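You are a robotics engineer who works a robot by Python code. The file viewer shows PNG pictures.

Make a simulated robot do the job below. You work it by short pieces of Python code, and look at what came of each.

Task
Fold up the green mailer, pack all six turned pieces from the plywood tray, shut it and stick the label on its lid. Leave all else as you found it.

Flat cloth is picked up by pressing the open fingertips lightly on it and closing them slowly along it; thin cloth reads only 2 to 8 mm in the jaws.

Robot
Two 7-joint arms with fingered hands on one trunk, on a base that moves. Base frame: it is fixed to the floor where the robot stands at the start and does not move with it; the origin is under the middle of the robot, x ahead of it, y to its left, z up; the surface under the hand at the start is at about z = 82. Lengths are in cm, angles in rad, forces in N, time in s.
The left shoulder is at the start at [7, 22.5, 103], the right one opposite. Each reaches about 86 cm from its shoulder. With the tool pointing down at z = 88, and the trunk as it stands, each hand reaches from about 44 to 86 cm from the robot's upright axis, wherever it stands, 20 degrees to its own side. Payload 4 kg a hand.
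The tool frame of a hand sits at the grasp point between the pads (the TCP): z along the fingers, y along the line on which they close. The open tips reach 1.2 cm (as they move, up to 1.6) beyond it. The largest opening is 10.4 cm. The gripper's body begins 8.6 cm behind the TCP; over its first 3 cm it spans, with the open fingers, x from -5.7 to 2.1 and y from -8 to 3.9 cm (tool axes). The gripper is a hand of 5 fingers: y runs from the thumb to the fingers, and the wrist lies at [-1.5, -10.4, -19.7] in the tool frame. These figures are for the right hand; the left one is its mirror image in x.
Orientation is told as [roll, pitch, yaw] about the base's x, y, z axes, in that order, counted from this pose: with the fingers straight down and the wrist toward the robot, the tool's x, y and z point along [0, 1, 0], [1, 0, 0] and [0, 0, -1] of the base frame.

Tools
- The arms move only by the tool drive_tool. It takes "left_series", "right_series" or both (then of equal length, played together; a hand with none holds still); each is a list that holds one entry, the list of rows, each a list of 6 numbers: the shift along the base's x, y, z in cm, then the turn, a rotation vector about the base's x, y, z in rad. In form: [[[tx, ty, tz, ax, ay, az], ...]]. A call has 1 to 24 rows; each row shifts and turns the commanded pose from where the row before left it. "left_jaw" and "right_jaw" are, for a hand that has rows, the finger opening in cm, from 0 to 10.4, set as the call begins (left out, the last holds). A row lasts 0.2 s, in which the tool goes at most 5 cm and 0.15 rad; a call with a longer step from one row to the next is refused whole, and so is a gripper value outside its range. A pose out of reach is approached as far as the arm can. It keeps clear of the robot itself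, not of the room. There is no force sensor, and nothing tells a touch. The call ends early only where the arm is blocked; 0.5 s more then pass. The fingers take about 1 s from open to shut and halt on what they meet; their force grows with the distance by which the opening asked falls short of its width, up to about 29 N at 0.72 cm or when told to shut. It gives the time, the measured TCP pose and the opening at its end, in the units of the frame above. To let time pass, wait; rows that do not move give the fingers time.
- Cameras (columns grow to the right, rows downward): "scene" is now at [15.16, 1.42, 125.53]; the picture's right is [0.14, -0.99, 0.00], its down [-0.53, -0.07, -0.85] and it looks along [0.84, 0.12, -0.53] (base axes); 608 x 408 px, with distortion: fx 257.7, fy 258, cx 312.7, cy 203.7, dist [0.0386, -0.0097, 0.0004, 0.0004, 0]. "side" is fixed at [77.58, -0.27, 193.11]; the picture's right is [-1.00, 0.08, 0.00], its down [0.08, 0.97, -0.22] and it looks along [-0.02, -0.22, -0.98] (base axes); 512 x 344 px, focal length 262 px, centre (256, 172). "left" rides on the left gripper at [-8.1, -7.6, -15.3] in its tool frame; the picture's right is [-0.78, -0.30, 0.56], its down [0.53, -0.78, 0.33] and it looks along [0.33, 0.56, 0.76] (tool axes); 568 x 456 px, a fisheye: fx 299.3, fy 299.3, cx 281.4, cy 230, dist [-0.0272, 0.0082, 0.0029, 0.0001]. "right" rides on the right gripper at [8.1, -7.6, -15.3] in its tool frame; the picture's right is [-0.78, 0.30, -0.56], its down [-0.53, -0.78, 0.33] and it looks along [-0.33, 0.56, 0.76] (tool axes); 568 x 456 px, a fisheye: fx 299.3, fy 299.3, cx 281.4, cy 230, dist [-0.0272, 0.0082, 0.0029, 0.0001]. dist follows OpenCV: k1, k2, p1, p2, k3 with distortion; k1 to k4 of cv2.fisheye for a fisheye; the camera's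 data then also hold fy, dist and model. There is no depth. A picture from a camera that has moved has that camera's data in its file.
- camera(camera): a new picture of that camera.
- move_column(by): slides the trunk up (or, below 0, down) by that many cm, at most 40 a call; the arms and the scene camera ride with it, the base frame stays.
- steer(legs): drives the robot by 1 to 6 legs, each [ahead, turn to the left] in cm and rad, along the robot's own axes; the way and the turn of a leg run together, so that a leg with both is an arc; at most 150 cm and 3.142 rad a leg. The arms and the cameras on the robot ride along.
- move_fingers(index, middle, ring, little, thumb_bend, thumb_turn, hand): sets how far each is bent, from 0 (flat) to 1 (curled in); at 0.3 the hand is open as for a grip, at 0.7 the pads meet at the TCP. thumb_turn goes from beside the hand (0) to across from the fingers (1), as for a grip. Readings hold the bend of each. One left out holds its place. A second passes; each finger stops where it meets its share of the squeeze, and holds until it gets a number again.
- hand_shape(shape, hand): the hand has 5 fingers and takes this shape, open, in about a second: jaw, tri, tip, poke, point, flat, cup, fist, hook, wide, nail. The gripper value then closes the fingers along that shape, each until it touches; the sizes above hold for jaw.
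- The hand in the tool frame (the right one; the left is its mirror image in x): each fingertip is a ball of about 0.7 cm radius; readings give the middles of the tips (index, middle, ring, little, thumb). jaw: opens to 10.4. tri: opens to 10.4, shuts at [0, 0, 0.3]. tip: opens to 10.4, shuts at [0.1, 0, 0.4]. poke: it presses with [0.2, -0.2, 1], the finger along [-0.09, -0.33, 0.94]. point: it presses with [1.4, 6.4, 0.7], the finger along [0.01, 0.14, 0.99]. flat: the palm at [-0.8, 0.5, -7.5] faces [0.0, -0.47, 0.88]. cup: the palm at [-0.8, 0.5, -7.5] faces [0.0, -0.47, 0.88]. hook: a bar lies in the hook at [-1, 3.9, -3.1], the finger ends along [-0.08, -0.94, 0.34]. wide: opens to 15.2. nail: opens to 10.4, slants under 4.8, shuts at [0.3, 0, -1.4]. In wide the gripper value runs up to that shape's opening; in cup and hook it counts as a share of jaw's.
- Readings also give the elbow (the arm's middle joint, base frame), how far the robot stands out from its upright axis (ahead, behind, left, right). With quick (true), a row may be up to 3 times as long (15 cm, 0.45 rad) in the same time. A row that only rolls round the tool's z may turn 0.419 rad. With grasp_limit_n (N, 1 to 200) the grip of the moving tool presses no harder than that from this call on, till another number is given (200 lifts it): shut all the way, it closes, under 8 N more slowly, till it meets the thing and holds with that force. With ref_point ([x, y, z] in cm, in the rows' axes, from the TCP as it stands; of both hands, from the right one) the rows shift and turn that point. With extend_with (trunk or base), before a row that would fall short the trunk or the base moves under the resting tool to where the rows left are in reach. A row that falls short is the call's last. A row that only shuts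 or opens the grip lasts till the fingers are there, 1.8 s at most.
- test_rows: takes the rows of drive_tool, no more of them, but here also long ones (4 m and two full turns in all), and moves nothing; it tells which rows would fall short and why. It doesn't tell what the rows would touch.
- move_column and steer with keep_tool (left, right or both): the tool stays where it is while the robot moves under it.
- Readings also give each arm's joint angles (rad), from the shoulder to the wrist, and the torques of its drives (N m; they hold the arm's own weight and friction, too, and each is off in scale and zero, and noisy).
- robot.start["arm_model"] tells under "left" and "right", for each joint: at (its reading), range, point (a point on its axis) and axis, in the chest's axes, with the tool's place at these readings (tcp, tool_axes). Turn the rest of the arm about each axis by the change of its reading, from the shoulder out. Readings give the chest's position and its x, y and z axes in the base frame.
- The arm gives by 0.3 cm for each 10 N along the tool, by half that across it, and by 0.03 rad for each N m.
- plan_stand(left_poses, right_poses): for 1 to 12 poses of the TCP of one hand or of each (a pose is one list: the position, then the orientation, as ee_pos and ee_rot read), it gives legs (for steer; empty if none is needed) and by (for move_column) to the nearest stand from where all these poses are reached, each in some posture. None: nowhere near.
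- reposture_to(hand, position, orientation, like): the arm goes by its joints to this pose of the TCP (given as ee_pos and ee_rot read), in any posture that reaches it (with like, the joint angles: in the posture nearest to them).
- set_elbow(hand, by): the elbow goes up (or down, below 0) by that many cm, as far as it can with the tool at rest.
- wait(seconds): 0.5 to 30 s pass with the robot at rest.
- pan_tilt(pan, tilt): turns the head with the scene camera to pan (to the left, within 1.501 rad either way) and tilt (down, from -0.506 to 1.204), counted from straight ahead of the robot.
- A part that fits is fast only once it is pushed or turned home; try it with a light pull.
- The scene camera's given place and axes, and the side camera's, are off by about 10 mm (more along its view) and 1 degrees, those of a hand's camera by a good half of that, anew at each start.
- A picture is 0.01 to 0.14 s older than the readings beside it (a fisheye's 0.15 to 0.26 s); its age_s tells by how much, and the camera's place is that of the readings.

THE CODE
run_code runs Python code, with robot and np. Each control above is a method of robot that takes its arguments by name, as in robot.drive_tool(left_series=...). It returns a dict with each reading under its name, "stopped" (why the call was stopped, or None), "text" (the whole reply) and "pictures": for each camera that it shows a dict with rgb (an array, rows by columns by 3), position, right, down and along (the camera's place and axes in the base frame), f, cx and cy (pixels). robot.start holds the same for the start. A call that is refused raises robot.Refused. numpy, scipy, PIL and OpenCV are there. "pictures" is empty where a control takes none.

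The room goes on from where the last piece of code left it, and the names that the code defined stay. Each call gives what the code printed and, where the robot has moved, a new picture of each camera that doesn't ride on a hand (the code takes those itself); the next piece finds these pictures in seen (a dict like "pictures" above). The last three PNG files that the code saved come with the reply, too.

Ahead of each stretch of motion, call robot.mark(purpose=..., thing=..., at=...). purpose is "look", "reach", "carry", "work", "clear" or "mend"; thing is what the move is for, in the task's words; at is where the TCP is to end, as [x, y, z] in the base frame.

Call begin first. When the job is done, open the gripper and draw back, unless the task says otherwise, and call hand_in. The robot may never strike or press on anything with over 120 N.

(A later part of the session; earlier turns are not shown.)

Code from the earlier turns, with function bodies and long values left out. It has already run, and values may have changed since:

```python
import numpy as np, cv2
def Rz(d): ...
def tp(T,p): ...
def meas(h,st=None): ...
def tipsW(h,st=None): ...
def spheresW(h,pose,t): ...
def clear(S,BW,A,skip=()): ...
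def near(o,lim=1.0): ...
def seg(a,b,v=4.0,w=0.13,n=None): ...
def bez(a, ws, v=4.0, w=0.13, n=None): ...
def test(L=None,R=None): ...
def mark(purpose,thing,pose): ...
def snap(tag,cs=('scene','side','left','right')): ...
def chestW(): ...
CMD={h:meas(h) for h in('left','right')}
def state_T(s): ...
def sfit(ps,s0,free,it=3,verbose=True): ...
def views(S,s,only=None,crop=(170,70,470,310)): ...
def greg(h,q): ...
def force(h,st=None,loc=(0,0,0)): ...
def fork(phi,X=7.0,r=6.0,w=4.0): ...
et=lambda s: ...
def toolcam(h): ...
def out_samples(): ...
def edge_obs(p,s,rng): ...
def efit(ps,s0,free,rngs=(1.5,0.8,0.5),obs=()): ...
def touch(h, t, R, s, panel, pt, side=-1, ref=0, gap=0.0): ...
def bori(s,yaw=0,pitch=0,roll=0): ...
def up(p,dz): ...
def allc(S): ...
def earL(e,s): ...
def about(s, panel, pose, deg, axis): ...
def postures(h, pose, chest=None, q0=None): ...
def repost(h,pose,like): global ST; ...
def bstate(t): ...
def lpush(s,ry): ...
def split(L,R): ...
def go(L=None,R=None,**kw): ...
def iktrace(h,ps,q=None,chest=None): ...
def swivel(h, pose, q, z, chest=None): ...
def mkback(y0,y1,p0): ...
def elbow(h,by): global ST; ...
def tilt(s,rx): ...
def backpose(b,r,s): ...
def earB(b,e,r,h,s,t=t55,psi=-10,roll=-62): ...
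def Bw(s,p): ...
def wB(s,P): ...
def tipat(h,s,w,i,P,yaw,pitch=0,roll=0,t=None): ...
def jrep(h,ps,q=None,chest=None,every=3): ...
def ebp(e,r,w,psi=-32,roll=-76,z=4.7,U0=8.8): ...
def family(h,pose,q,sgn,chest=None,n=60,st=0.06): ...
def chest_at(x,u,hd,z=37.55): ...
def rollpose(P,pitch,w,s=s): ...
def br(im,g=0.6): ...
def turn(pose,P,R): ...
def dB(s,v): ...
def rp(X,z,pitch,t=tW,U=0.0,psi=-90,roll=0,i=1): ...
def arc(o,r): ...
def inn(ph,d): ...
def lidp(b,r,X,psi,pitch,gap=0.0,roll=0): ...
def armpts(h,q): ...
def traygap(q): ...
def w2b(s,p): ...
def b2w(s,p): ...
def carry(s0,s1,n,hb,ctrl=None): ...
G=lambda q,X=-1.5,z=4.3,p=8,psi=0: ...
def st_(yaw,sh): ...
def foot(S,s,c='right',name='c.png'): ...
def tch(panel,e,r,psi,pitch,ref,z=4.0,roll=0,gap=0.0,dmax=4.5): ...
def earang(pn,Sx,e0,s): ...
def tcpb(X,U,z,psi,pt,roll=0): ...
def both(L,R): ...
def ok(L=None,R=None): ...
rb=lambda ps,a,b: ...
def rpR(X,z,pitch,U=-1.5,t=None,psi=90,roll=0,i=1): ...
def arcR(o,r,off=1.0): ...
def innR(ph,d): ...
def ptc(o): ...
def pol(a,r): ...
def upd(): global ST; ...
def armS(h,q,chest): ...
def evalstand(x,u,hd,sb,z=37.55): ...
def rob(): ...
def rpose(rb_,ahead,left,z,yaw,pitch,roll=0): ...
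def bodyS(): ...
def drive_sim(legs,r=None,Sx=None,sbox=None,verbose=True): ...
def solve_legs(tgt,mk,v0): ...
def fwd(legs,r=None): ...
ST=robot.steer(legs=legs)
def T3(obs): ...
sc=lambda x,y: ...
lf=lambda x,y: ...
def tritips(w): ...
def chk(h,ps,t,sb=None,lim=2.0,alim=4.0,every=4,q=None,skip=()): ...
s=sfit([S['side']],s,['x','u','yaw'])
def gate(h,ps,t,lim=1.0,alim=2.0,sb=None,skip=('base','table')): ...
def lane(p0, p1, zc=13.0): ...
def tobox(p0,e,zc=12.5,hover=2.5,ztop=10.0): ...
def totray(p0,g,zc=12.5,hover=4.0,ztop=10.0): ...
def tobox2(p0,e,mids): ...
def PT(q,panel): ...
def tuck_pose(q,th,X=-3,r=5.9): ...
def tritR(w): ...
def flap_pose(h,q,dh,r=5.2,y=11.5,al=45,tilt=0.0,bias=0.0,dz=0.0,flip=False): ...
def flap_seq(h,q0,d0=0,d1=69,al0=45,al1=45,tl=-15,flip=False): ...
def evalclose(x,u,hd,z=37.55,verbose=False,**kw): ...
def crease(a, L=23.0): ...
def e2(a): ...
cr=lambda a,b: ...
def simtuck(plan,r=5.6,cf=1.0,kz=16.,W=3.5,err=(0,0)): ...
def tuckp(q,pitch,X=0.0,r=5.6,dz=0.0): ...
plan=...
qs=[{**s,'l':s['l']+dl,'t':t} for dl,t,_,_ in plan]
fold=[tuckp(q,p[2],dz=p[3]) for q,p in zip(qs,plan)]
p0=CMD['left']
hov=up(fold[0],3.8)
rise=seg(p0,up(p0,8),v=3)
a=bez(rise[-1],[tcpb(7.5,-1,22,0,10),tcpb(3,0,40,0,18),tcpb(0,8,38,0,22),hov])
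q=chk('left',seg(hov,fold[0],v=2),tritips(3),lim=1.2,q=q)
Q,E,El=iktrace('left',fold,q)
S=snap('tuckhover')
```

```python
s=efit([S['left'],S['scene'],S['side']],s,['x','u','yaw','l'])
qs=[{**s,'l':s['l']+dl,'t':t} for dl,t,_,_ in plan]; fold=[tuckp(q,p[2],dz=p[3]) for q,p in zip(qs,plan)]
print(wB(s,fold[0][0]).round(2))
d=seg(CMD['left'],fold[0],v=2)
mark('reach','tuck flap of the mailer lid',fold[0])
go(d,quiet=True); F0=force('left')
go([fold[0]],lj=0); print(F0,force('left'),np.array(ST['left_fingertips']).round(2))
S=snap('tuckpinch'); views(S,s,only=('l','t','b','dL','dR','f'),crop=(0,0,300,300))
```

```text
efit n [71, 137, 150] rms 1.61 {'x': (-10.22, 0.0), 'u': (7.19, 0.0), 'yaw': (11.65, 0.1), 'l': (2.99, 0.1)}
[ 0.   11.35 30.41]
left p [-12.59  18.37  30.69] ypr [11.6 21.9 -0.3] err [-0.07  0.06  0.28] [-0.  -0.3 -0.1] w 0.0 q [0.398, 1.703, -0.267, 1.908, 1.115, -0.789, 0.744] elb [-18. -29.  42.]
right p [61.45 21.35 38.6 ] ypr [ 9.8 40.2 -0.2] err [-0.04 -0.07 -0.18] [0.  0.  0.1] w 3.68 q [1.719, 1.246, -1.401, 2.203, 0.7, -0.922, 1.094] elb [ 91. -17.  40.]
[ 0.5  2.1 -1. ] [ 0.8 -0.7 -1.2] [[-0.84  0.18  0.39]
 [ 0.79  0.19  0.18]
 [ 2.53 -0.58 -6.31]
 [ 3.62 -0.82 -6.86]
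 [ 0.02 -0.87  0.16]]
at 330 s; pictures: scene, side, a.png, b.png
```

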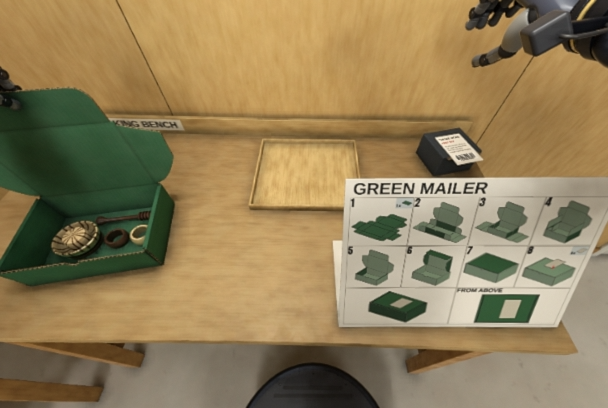

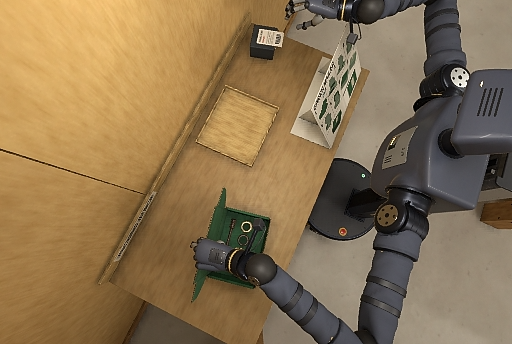

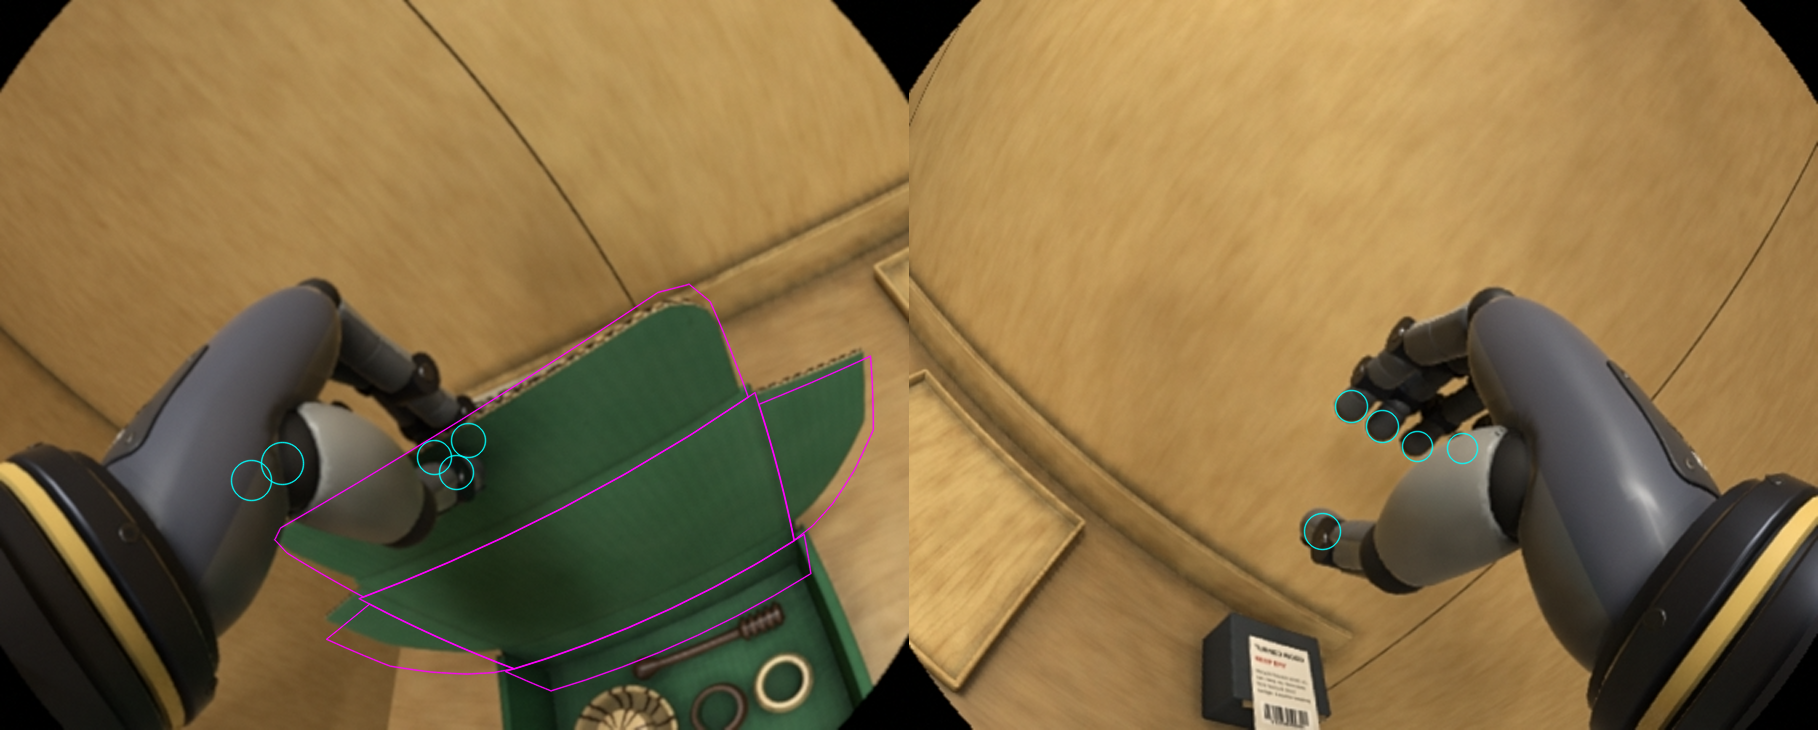

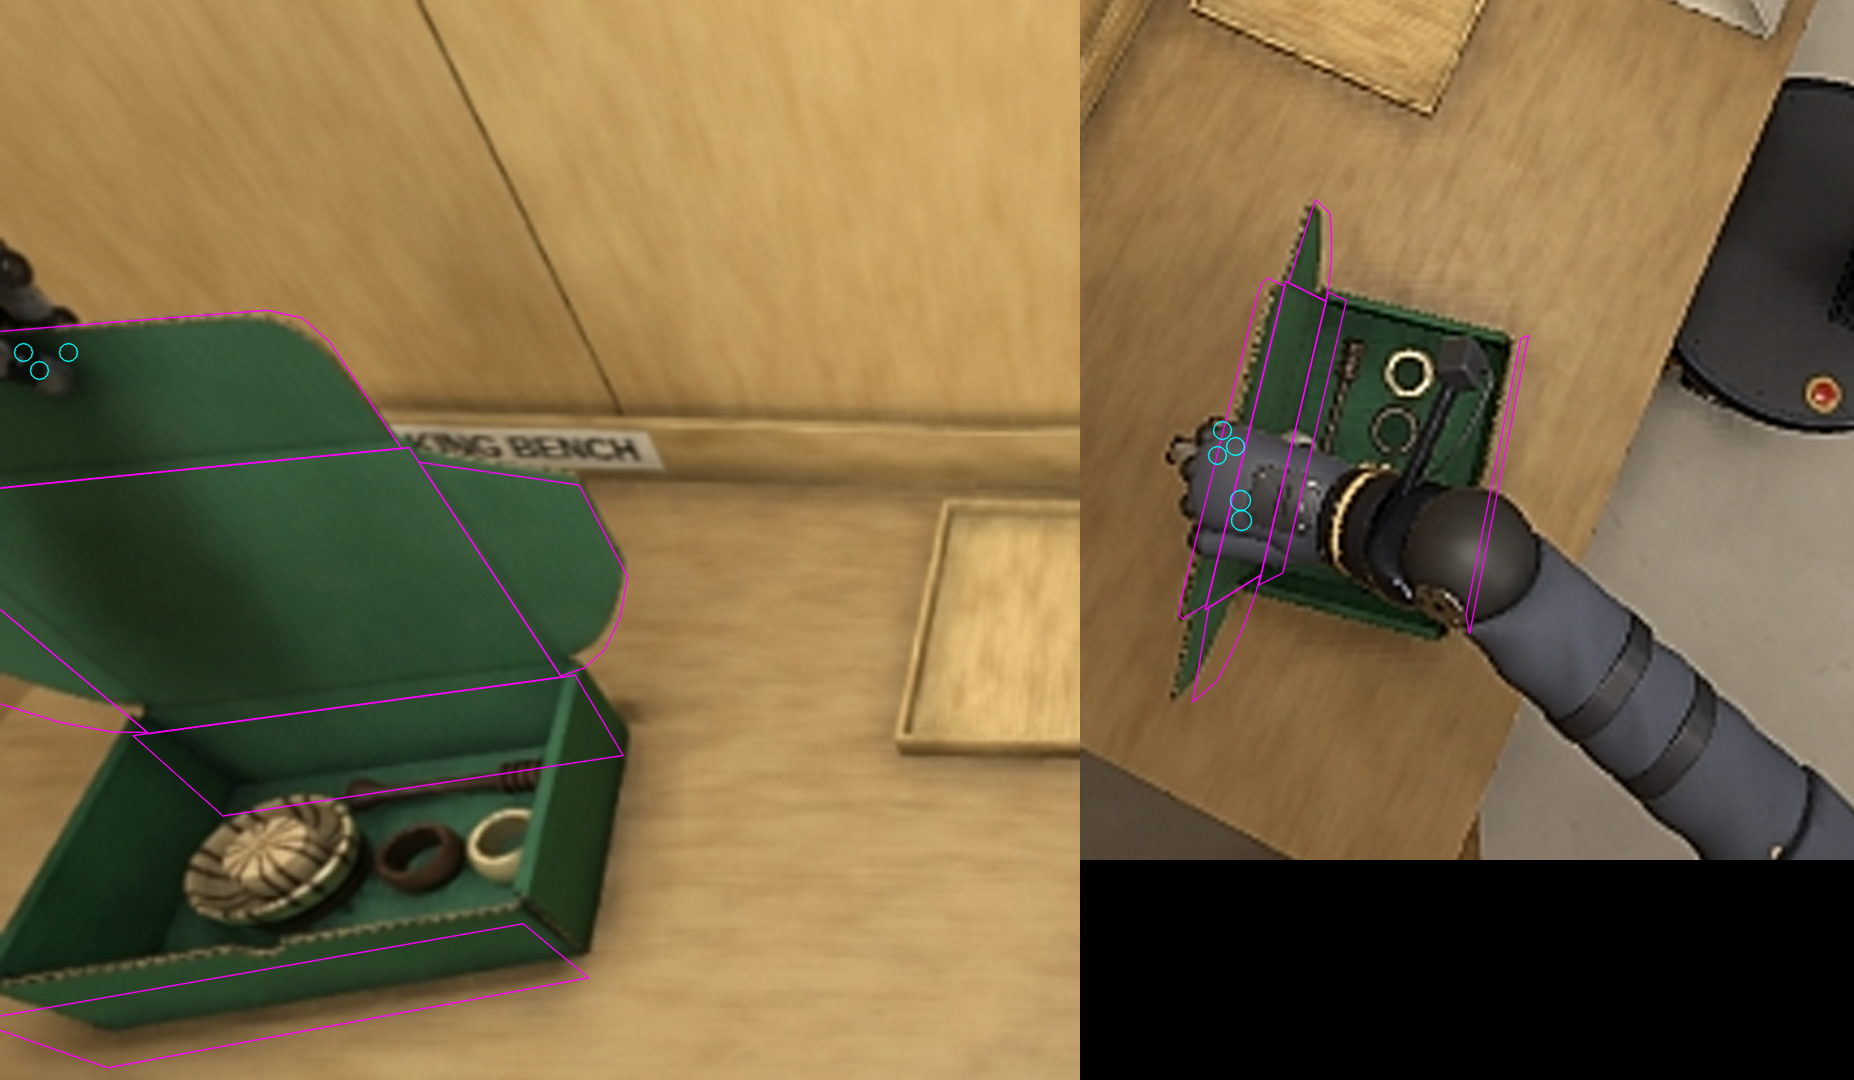

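```python
P3=[S['left'],S['scene'],S['side']]
s1=sfit(P3,{**s,'u':s['u']+2,'l':s['l']+6,'t':5},['x','u','yaw','l','t'])
s1=efit(P3,s1,['x','u','yaw','l','t','b'])
views(S,s1,only=('l','t','b','dL','dR','f'),crop=(0,0,300,300))
M=PT(s1,'t'); print(((tipsW('left')-M[:3,3])@M[:3,:3]).round(2))
```

```text
sfit 14003 -> 10443 {'x': -11.05, 'u': 8.93, 'yaw': 9.93, 'l': 6.23, 't': 7.75}
efit n [75, 141, 208] rms 1.74 {'x': (-10.92, 0.0), 'u': (8.84, 0.0), 'yaw': (9.96, 0.1), 'l': (3.76, 0.5), 't': (9.76, 0.6), 'b': (83.96, 0.3)}
[[ 0.84  5.82 -0.69]
 [-0.79  6.02 -0.6 ]
 [-2.47 12.11  1.81]
 [-3.55 12.58  2.21]
 [ 0.01  5.78  0.41]]
at 330 s; pictures: a.png, b.png
```

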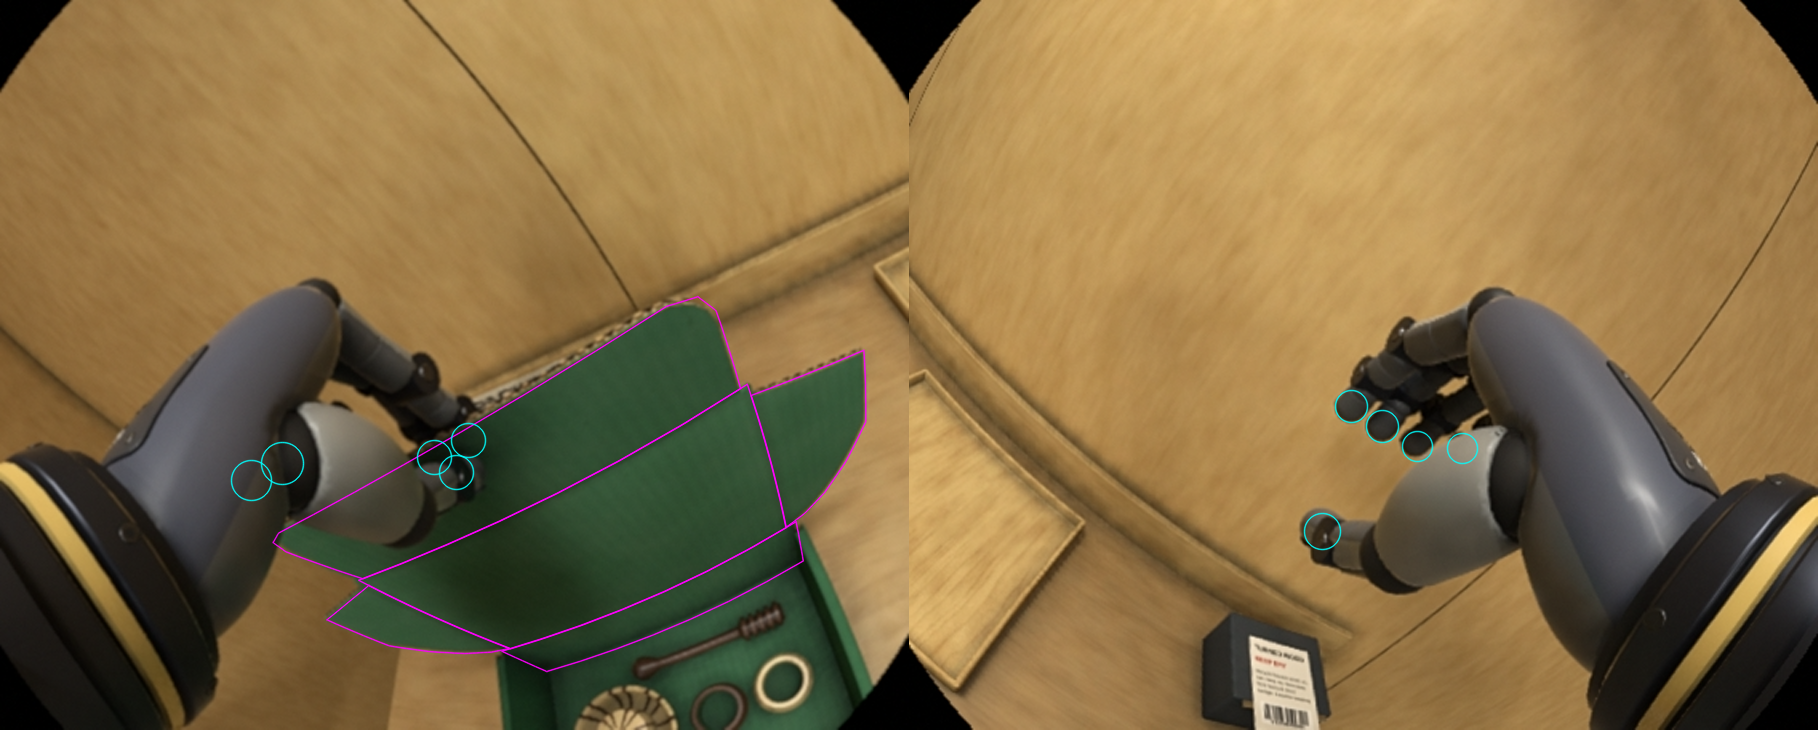

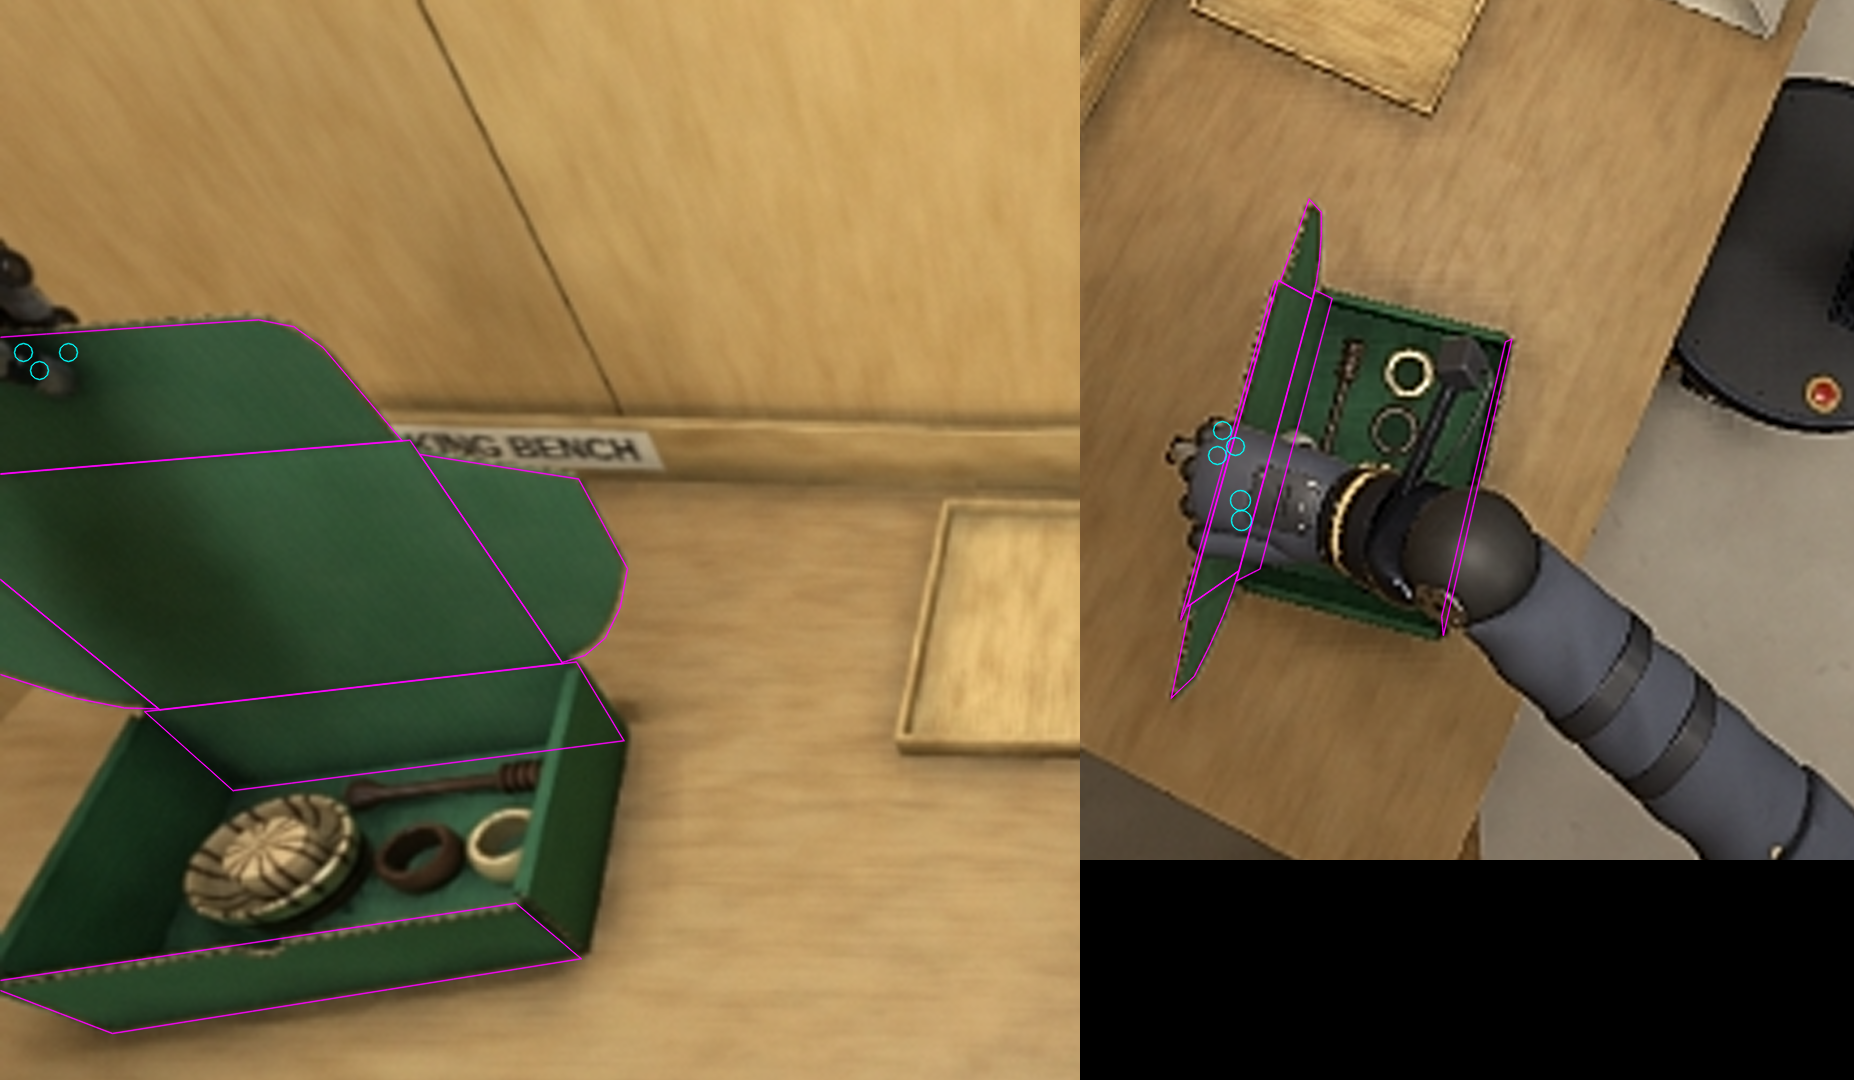

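```python
s=dict(s1); gl=np.array([0,-0.35,0.22]); pm,Rm=meas('left'); G=pm+Rm@gl; M=PT(s,'t'); gt=(G-M[:3,3])@M[:3,:3]; print(gt.round(2))
off=CMD['left'][0]-pm
def tuckp2(q,pitch,dz=0.0,k=1.0):
    P=tp(PT(q,'t'),gt); R=Rz(1.65*(1-k))@bori(q,0,pitch); return (P-R@gl+off+[0,0,dz],R)
plan=[(3,13,28,-0.1),(6,17,35,-0.25),(8,22,42,-0.3),(8,29,49,-0.3),(8,37,56,-0.3),(7,46,62,-0.3),(5,58,68,-0.3),(4,70,72,-0.3),(3,80,74,-0.3),(2,90,75,-0.3),(1,98,76,-0.3)]
qs=[{**s,'l':s['l']+dl,'t':t} for dl,t,_,_ in plan]; fold=[tuckp2(q,p[2],dz=p[3],k=min(1,(i+1)/3)) for i,(q,p) in enumerate(zip(qs,plan))]
mark('work','tuck flap of the mailer lid',fold[-1])
go(fold[:6]); print(force('left'),np.array(ST['left_fingertips']).round(2)[[0,1,4]])
S=snap('tuckhalf'); P3=[S['left'],S['scene'],S['side']]
s1=efit(P3,qs[5],['x','u','yaw','l','t','b'],rngs=(2,1.2,0.6))
views(S,s1,only=('l','t','b','dL','dR','f'),crop=(0,0,300,300))
M=PT(s1,'t'); print(((tipsW('left')-M[:3,3])@M[:3,:3]).round(2)[[0,1,4]])
```

```text
[ 0.02  5.85 -0.11]
left p [-11.5   12.12  28.73] ypr [10.2 62.  -0.1] err [-0.05 -0.14  0.61] [ 0.  -0.1  0.3] w 0.0 q [1.443, 1.92, -1.813, 2.232, -0.892, -0.693, 2.313] elb [-17. -38.  39.]
right p [61.46 21.45 38.81] ypr [ 9.8 40.2 -0.2] err [-0.04  0.03  0.03] [0.  0.  0.1] w 3.68 q [1.717, 1.246, -1.401, 2.203, 0.7, -0.922, 1.096] elb [ 91. -17.  40.]
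[-1.6 -3.5  4.2] [[-0.8   0.33  0.41]
 [ 0.79  0.19  0.18]
 [ 0.02 -0.87  0.16]]
efit n [45, 138, 278] rms 1.56 {'x': (-10.91, 0.0), 'u': (8.87, 0.0), 'yaw': (10.3, 0.1), 'l': (16.56, 0.4), 't': (39.52, 0.4), 'b': (81.35, 0.3)}
[[ 0.8   5.7  -0.85]
 [-0.79  5.88 -0.65]
 [-0.01  5.64  0.38]]
at 331 s; pictures: scene, side, a.png, b.png
```

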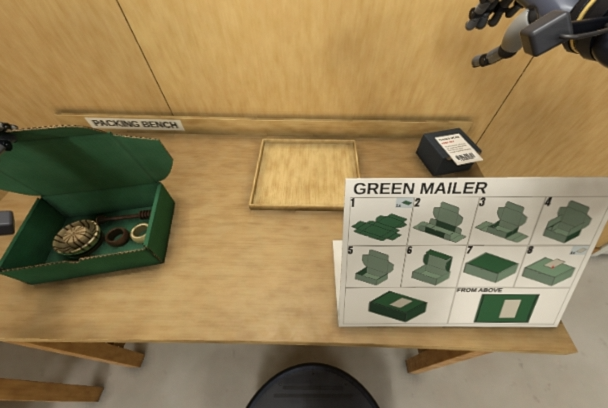

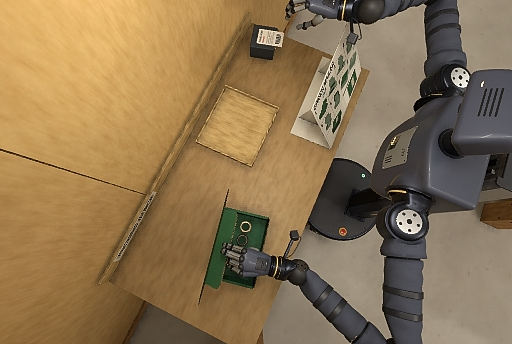

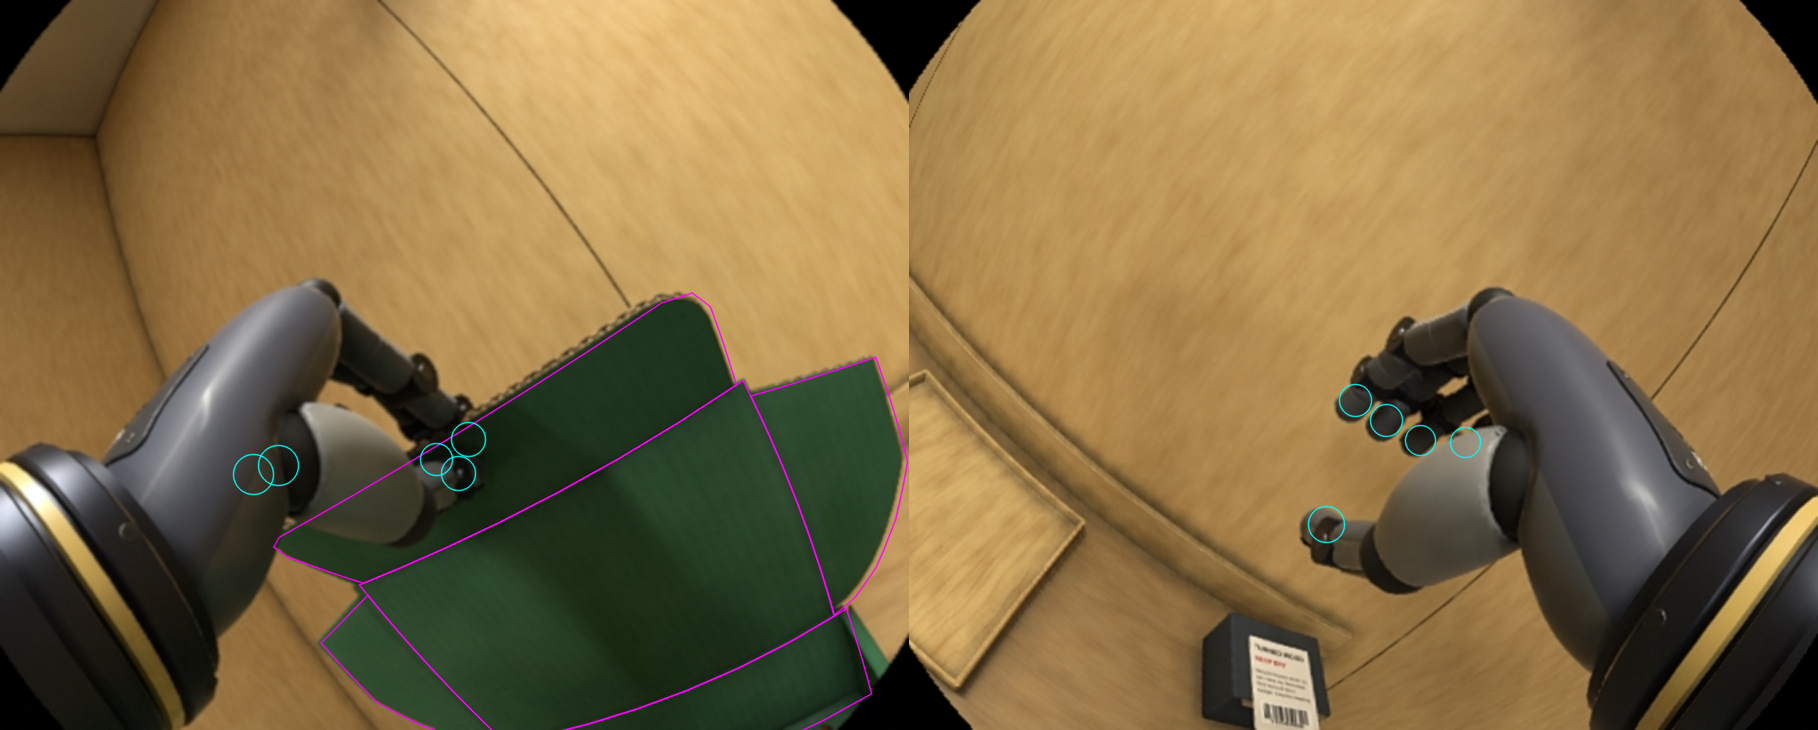

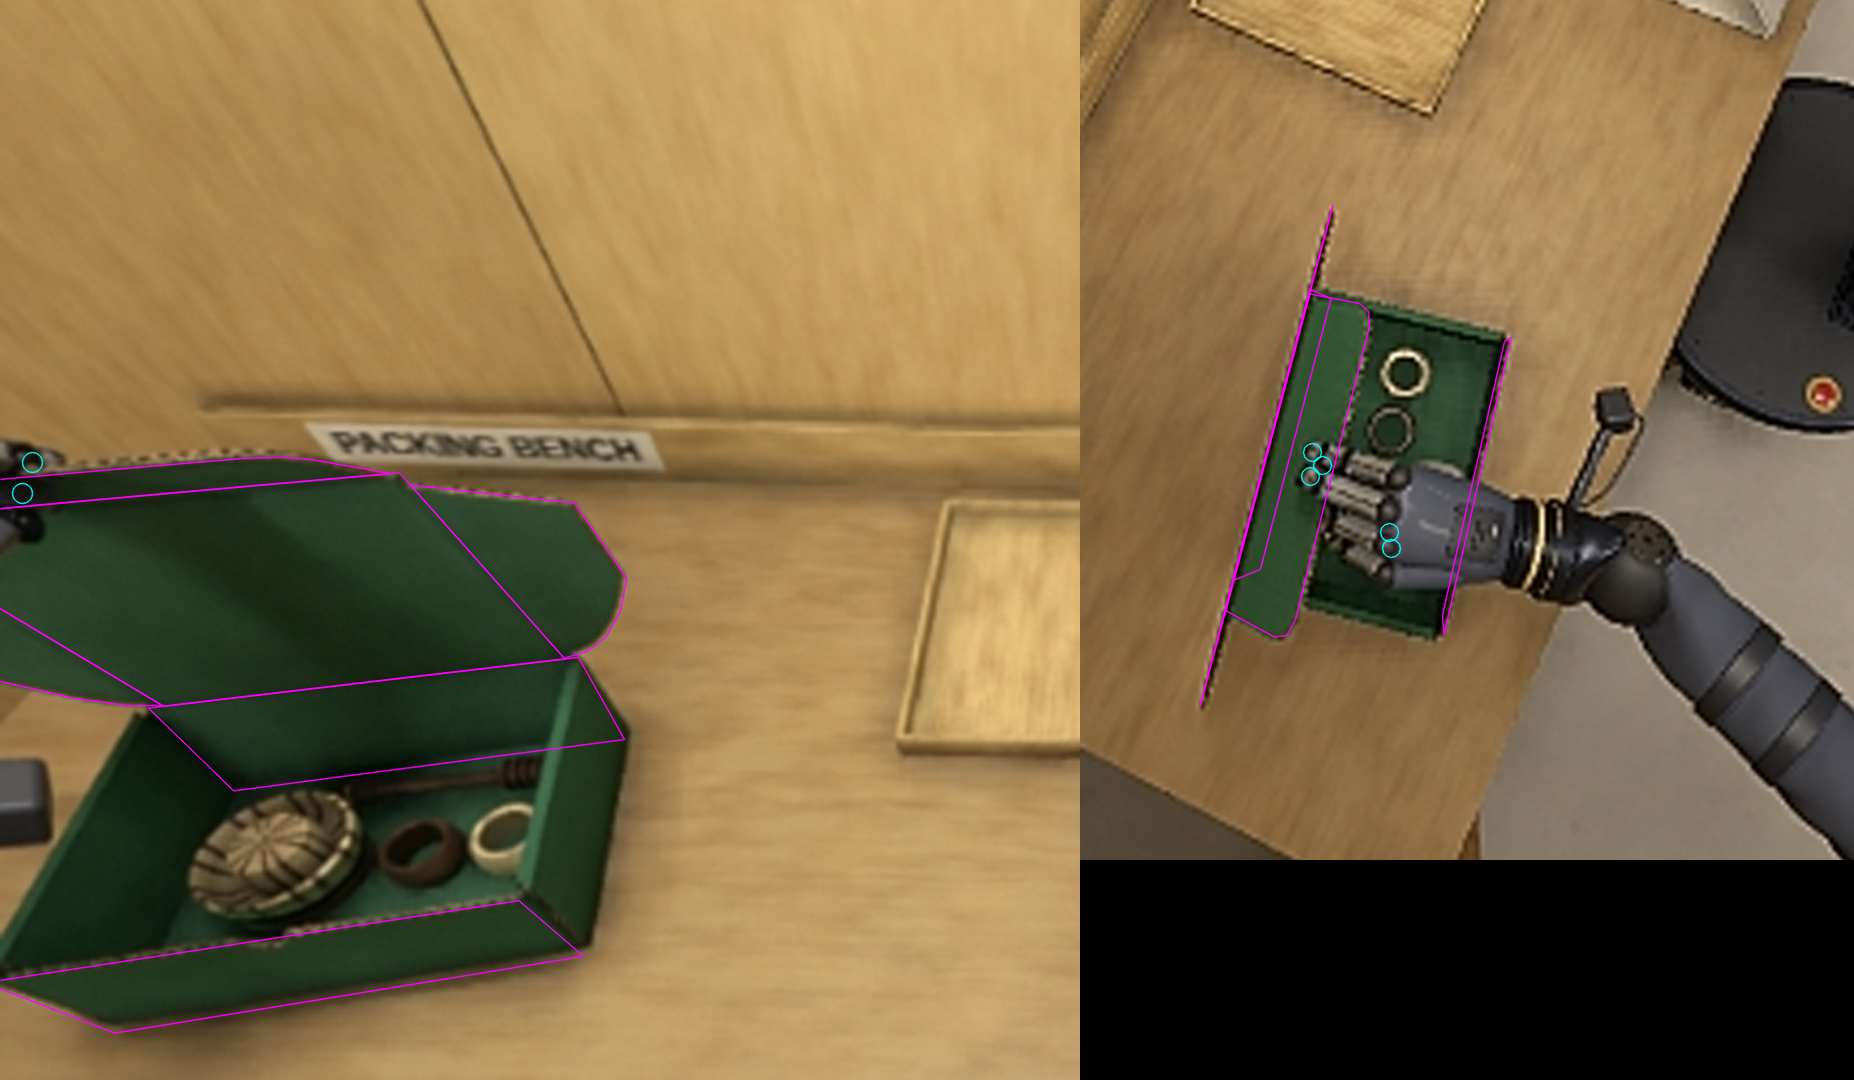

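```python
s2=efit(P3,s1,['x','u','yaw','l','t','b','rx','z'],rngs=(1.2,0.6))
plan=[(7,56,70,-0.2),(7,65,76,-0.2),(6,74,81,-0.2),(5,83,85,-0.2),(4,92,88,-0.2)]
qs=[{**s,'l':s['l']+dl,'t':t} for dl,t,_,_ in plan]; fold=[tuckp2(q,p[2],dz=p[3]) for q,p in zip(qs,plan)]
Q,E,El=iktrace('left',fold)
for i,p in enumerate(fold): print(i,wB(s,p[0]).round(1),Q[i].round(2),E[i].round(1),El[i].round(0),near(clear(np.vstack([spheresW('left',p,tritips(0.2)),armS('left',Q[i],chestW())]),state_T(s),qs[i]),4.5))
test(fold)
```

```text
efit n [44, 139, 281] rms 1.48 {'x': (-10.84, 0.0), 'u': (8.85, 0.0), 'yaw': (10.35, 0.1), 'l': (16.72, 0.4), 't': (40.2, 0.4), 'b': (81.62, 0.3), 'rx': (-0.37, 0.3), 'z': (0.18, 0.0)}
0 [ 0.1  2.8 27.4] [ 1.48  1.87 -2.    2.18 -1.17 -0.9   2.49] 0.0 [-17. -37.  38.] {'t': (-0.1, 0)}
1 [ 0.1  2.4 26.5] [ 1.48  1.81 -2.1   2.13 -1.3  -1.09  2.57] 0.0 [-18. -35.  37.] {'t': (-0.1, 0)}
2 [ 0.1  2.4 25.8] [ 1.47  1.74 -2.18  2.07 -1.37 -1.25  2.62] 0.0 [-18. -33.  37.] {'t': (-0.1, 0)}
3 [ 0.1  2.5 25. ] [ 1.46  1.66 -2.24  2.   -1.4  -1.4   2.65] 0.0 [-18. -31.  37.] {'t': (-0.1, 1)}
4 [ 0.1  2.8 24.2] [ 1.44  1.59 -2.28  1.94 -1.41 -1.51  2.67] 0.0 [-18. -28.  36.] {'t': (-0.1, 1)}
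left 5 every row is in reach
left fingertips at the last pose, as now bent (base frame): [[85.8, 3.7, 106.8], [86.1, 5.3, 106.8], [80.3, 9.1, 106.2], [80.1, 10.3, 106.1], [85.8, 4.5, 105.6]]
at 331 s; pictures: scene, side
```

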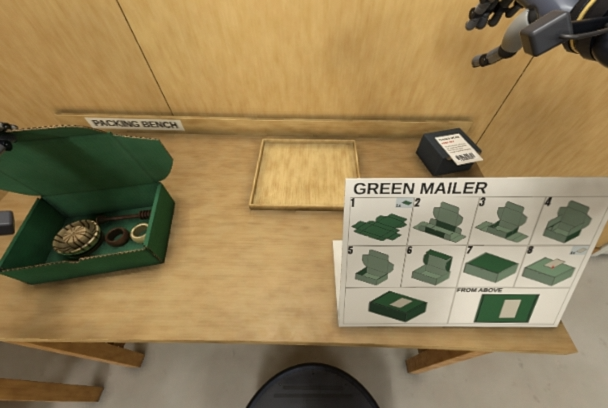

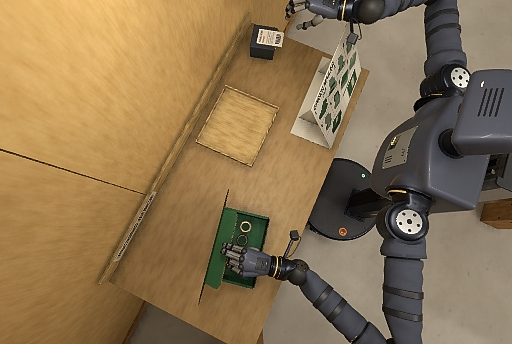

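```python
go(fold); print(force('left'),np.array(ST['left_fingertips']).round(2)[[0,1,4]])
S=snap('tuck90'); P3=[S['left'],S['scene'],S['side']]
s1=efit(P3,{**qs[-1],'b':81.5,'l':qs[-1]['l']+4,'t':88},['x','u','yaw','l','t','b'],rngs=(2,1.2,0.6))
views(S,s1,only=('l','t','b','dL','dR','f'),crop=(0,0,300,300))
M=PT(s1,'t'); print(((tipsW('left')-M[:3,3])@M[:3,:3]).round(2)[[0,1,4]])
```

```text
left p [-11.28  11.45  24.7 ] ypr [ 9.3 88.6 -0.4] err [ 0.05 -0.14  0.54] [ 0.6 -0.3 -0.6] w 0.0 q [1.393, 1.604, -2.218, 1.95, -1.419, -1.504, 2.683] elb [-18. -28.  36.]
right p [61.51 21.35 38.74] ypr [ 9.7 40.2 -0.2] err [ 0.02 -0.07 -0.04] [0. 0. 0.] w 3.68 q [1.717, 1.246, -1.401, 2.203, 0.698, -0.922, 1.094] elb [ 91. -17.  40.]
[-1.9 -0.   5.6] [[-0.8   0.33  0.41]
 [ 0.79  0.19  0.18]
 [ 0.01 -0.74  0.18]]
efit n [29, 125, 199] rms 1.67 {'x': (-10.73, 0.0), 'u': (9.06, 0.0), 'yaw': (10.0, 0.1), 'l': (13.42, 1.1), 't': (83.92, 0.7), 'b': (81.96, 0.8)}
[[ 0.68  5.25 -0.51]
 [-0.91  5.47 -0.36]
 [-0.13  5.49  0.56]]
at 333 s; pictures: scene, side, a.png, b.png
```

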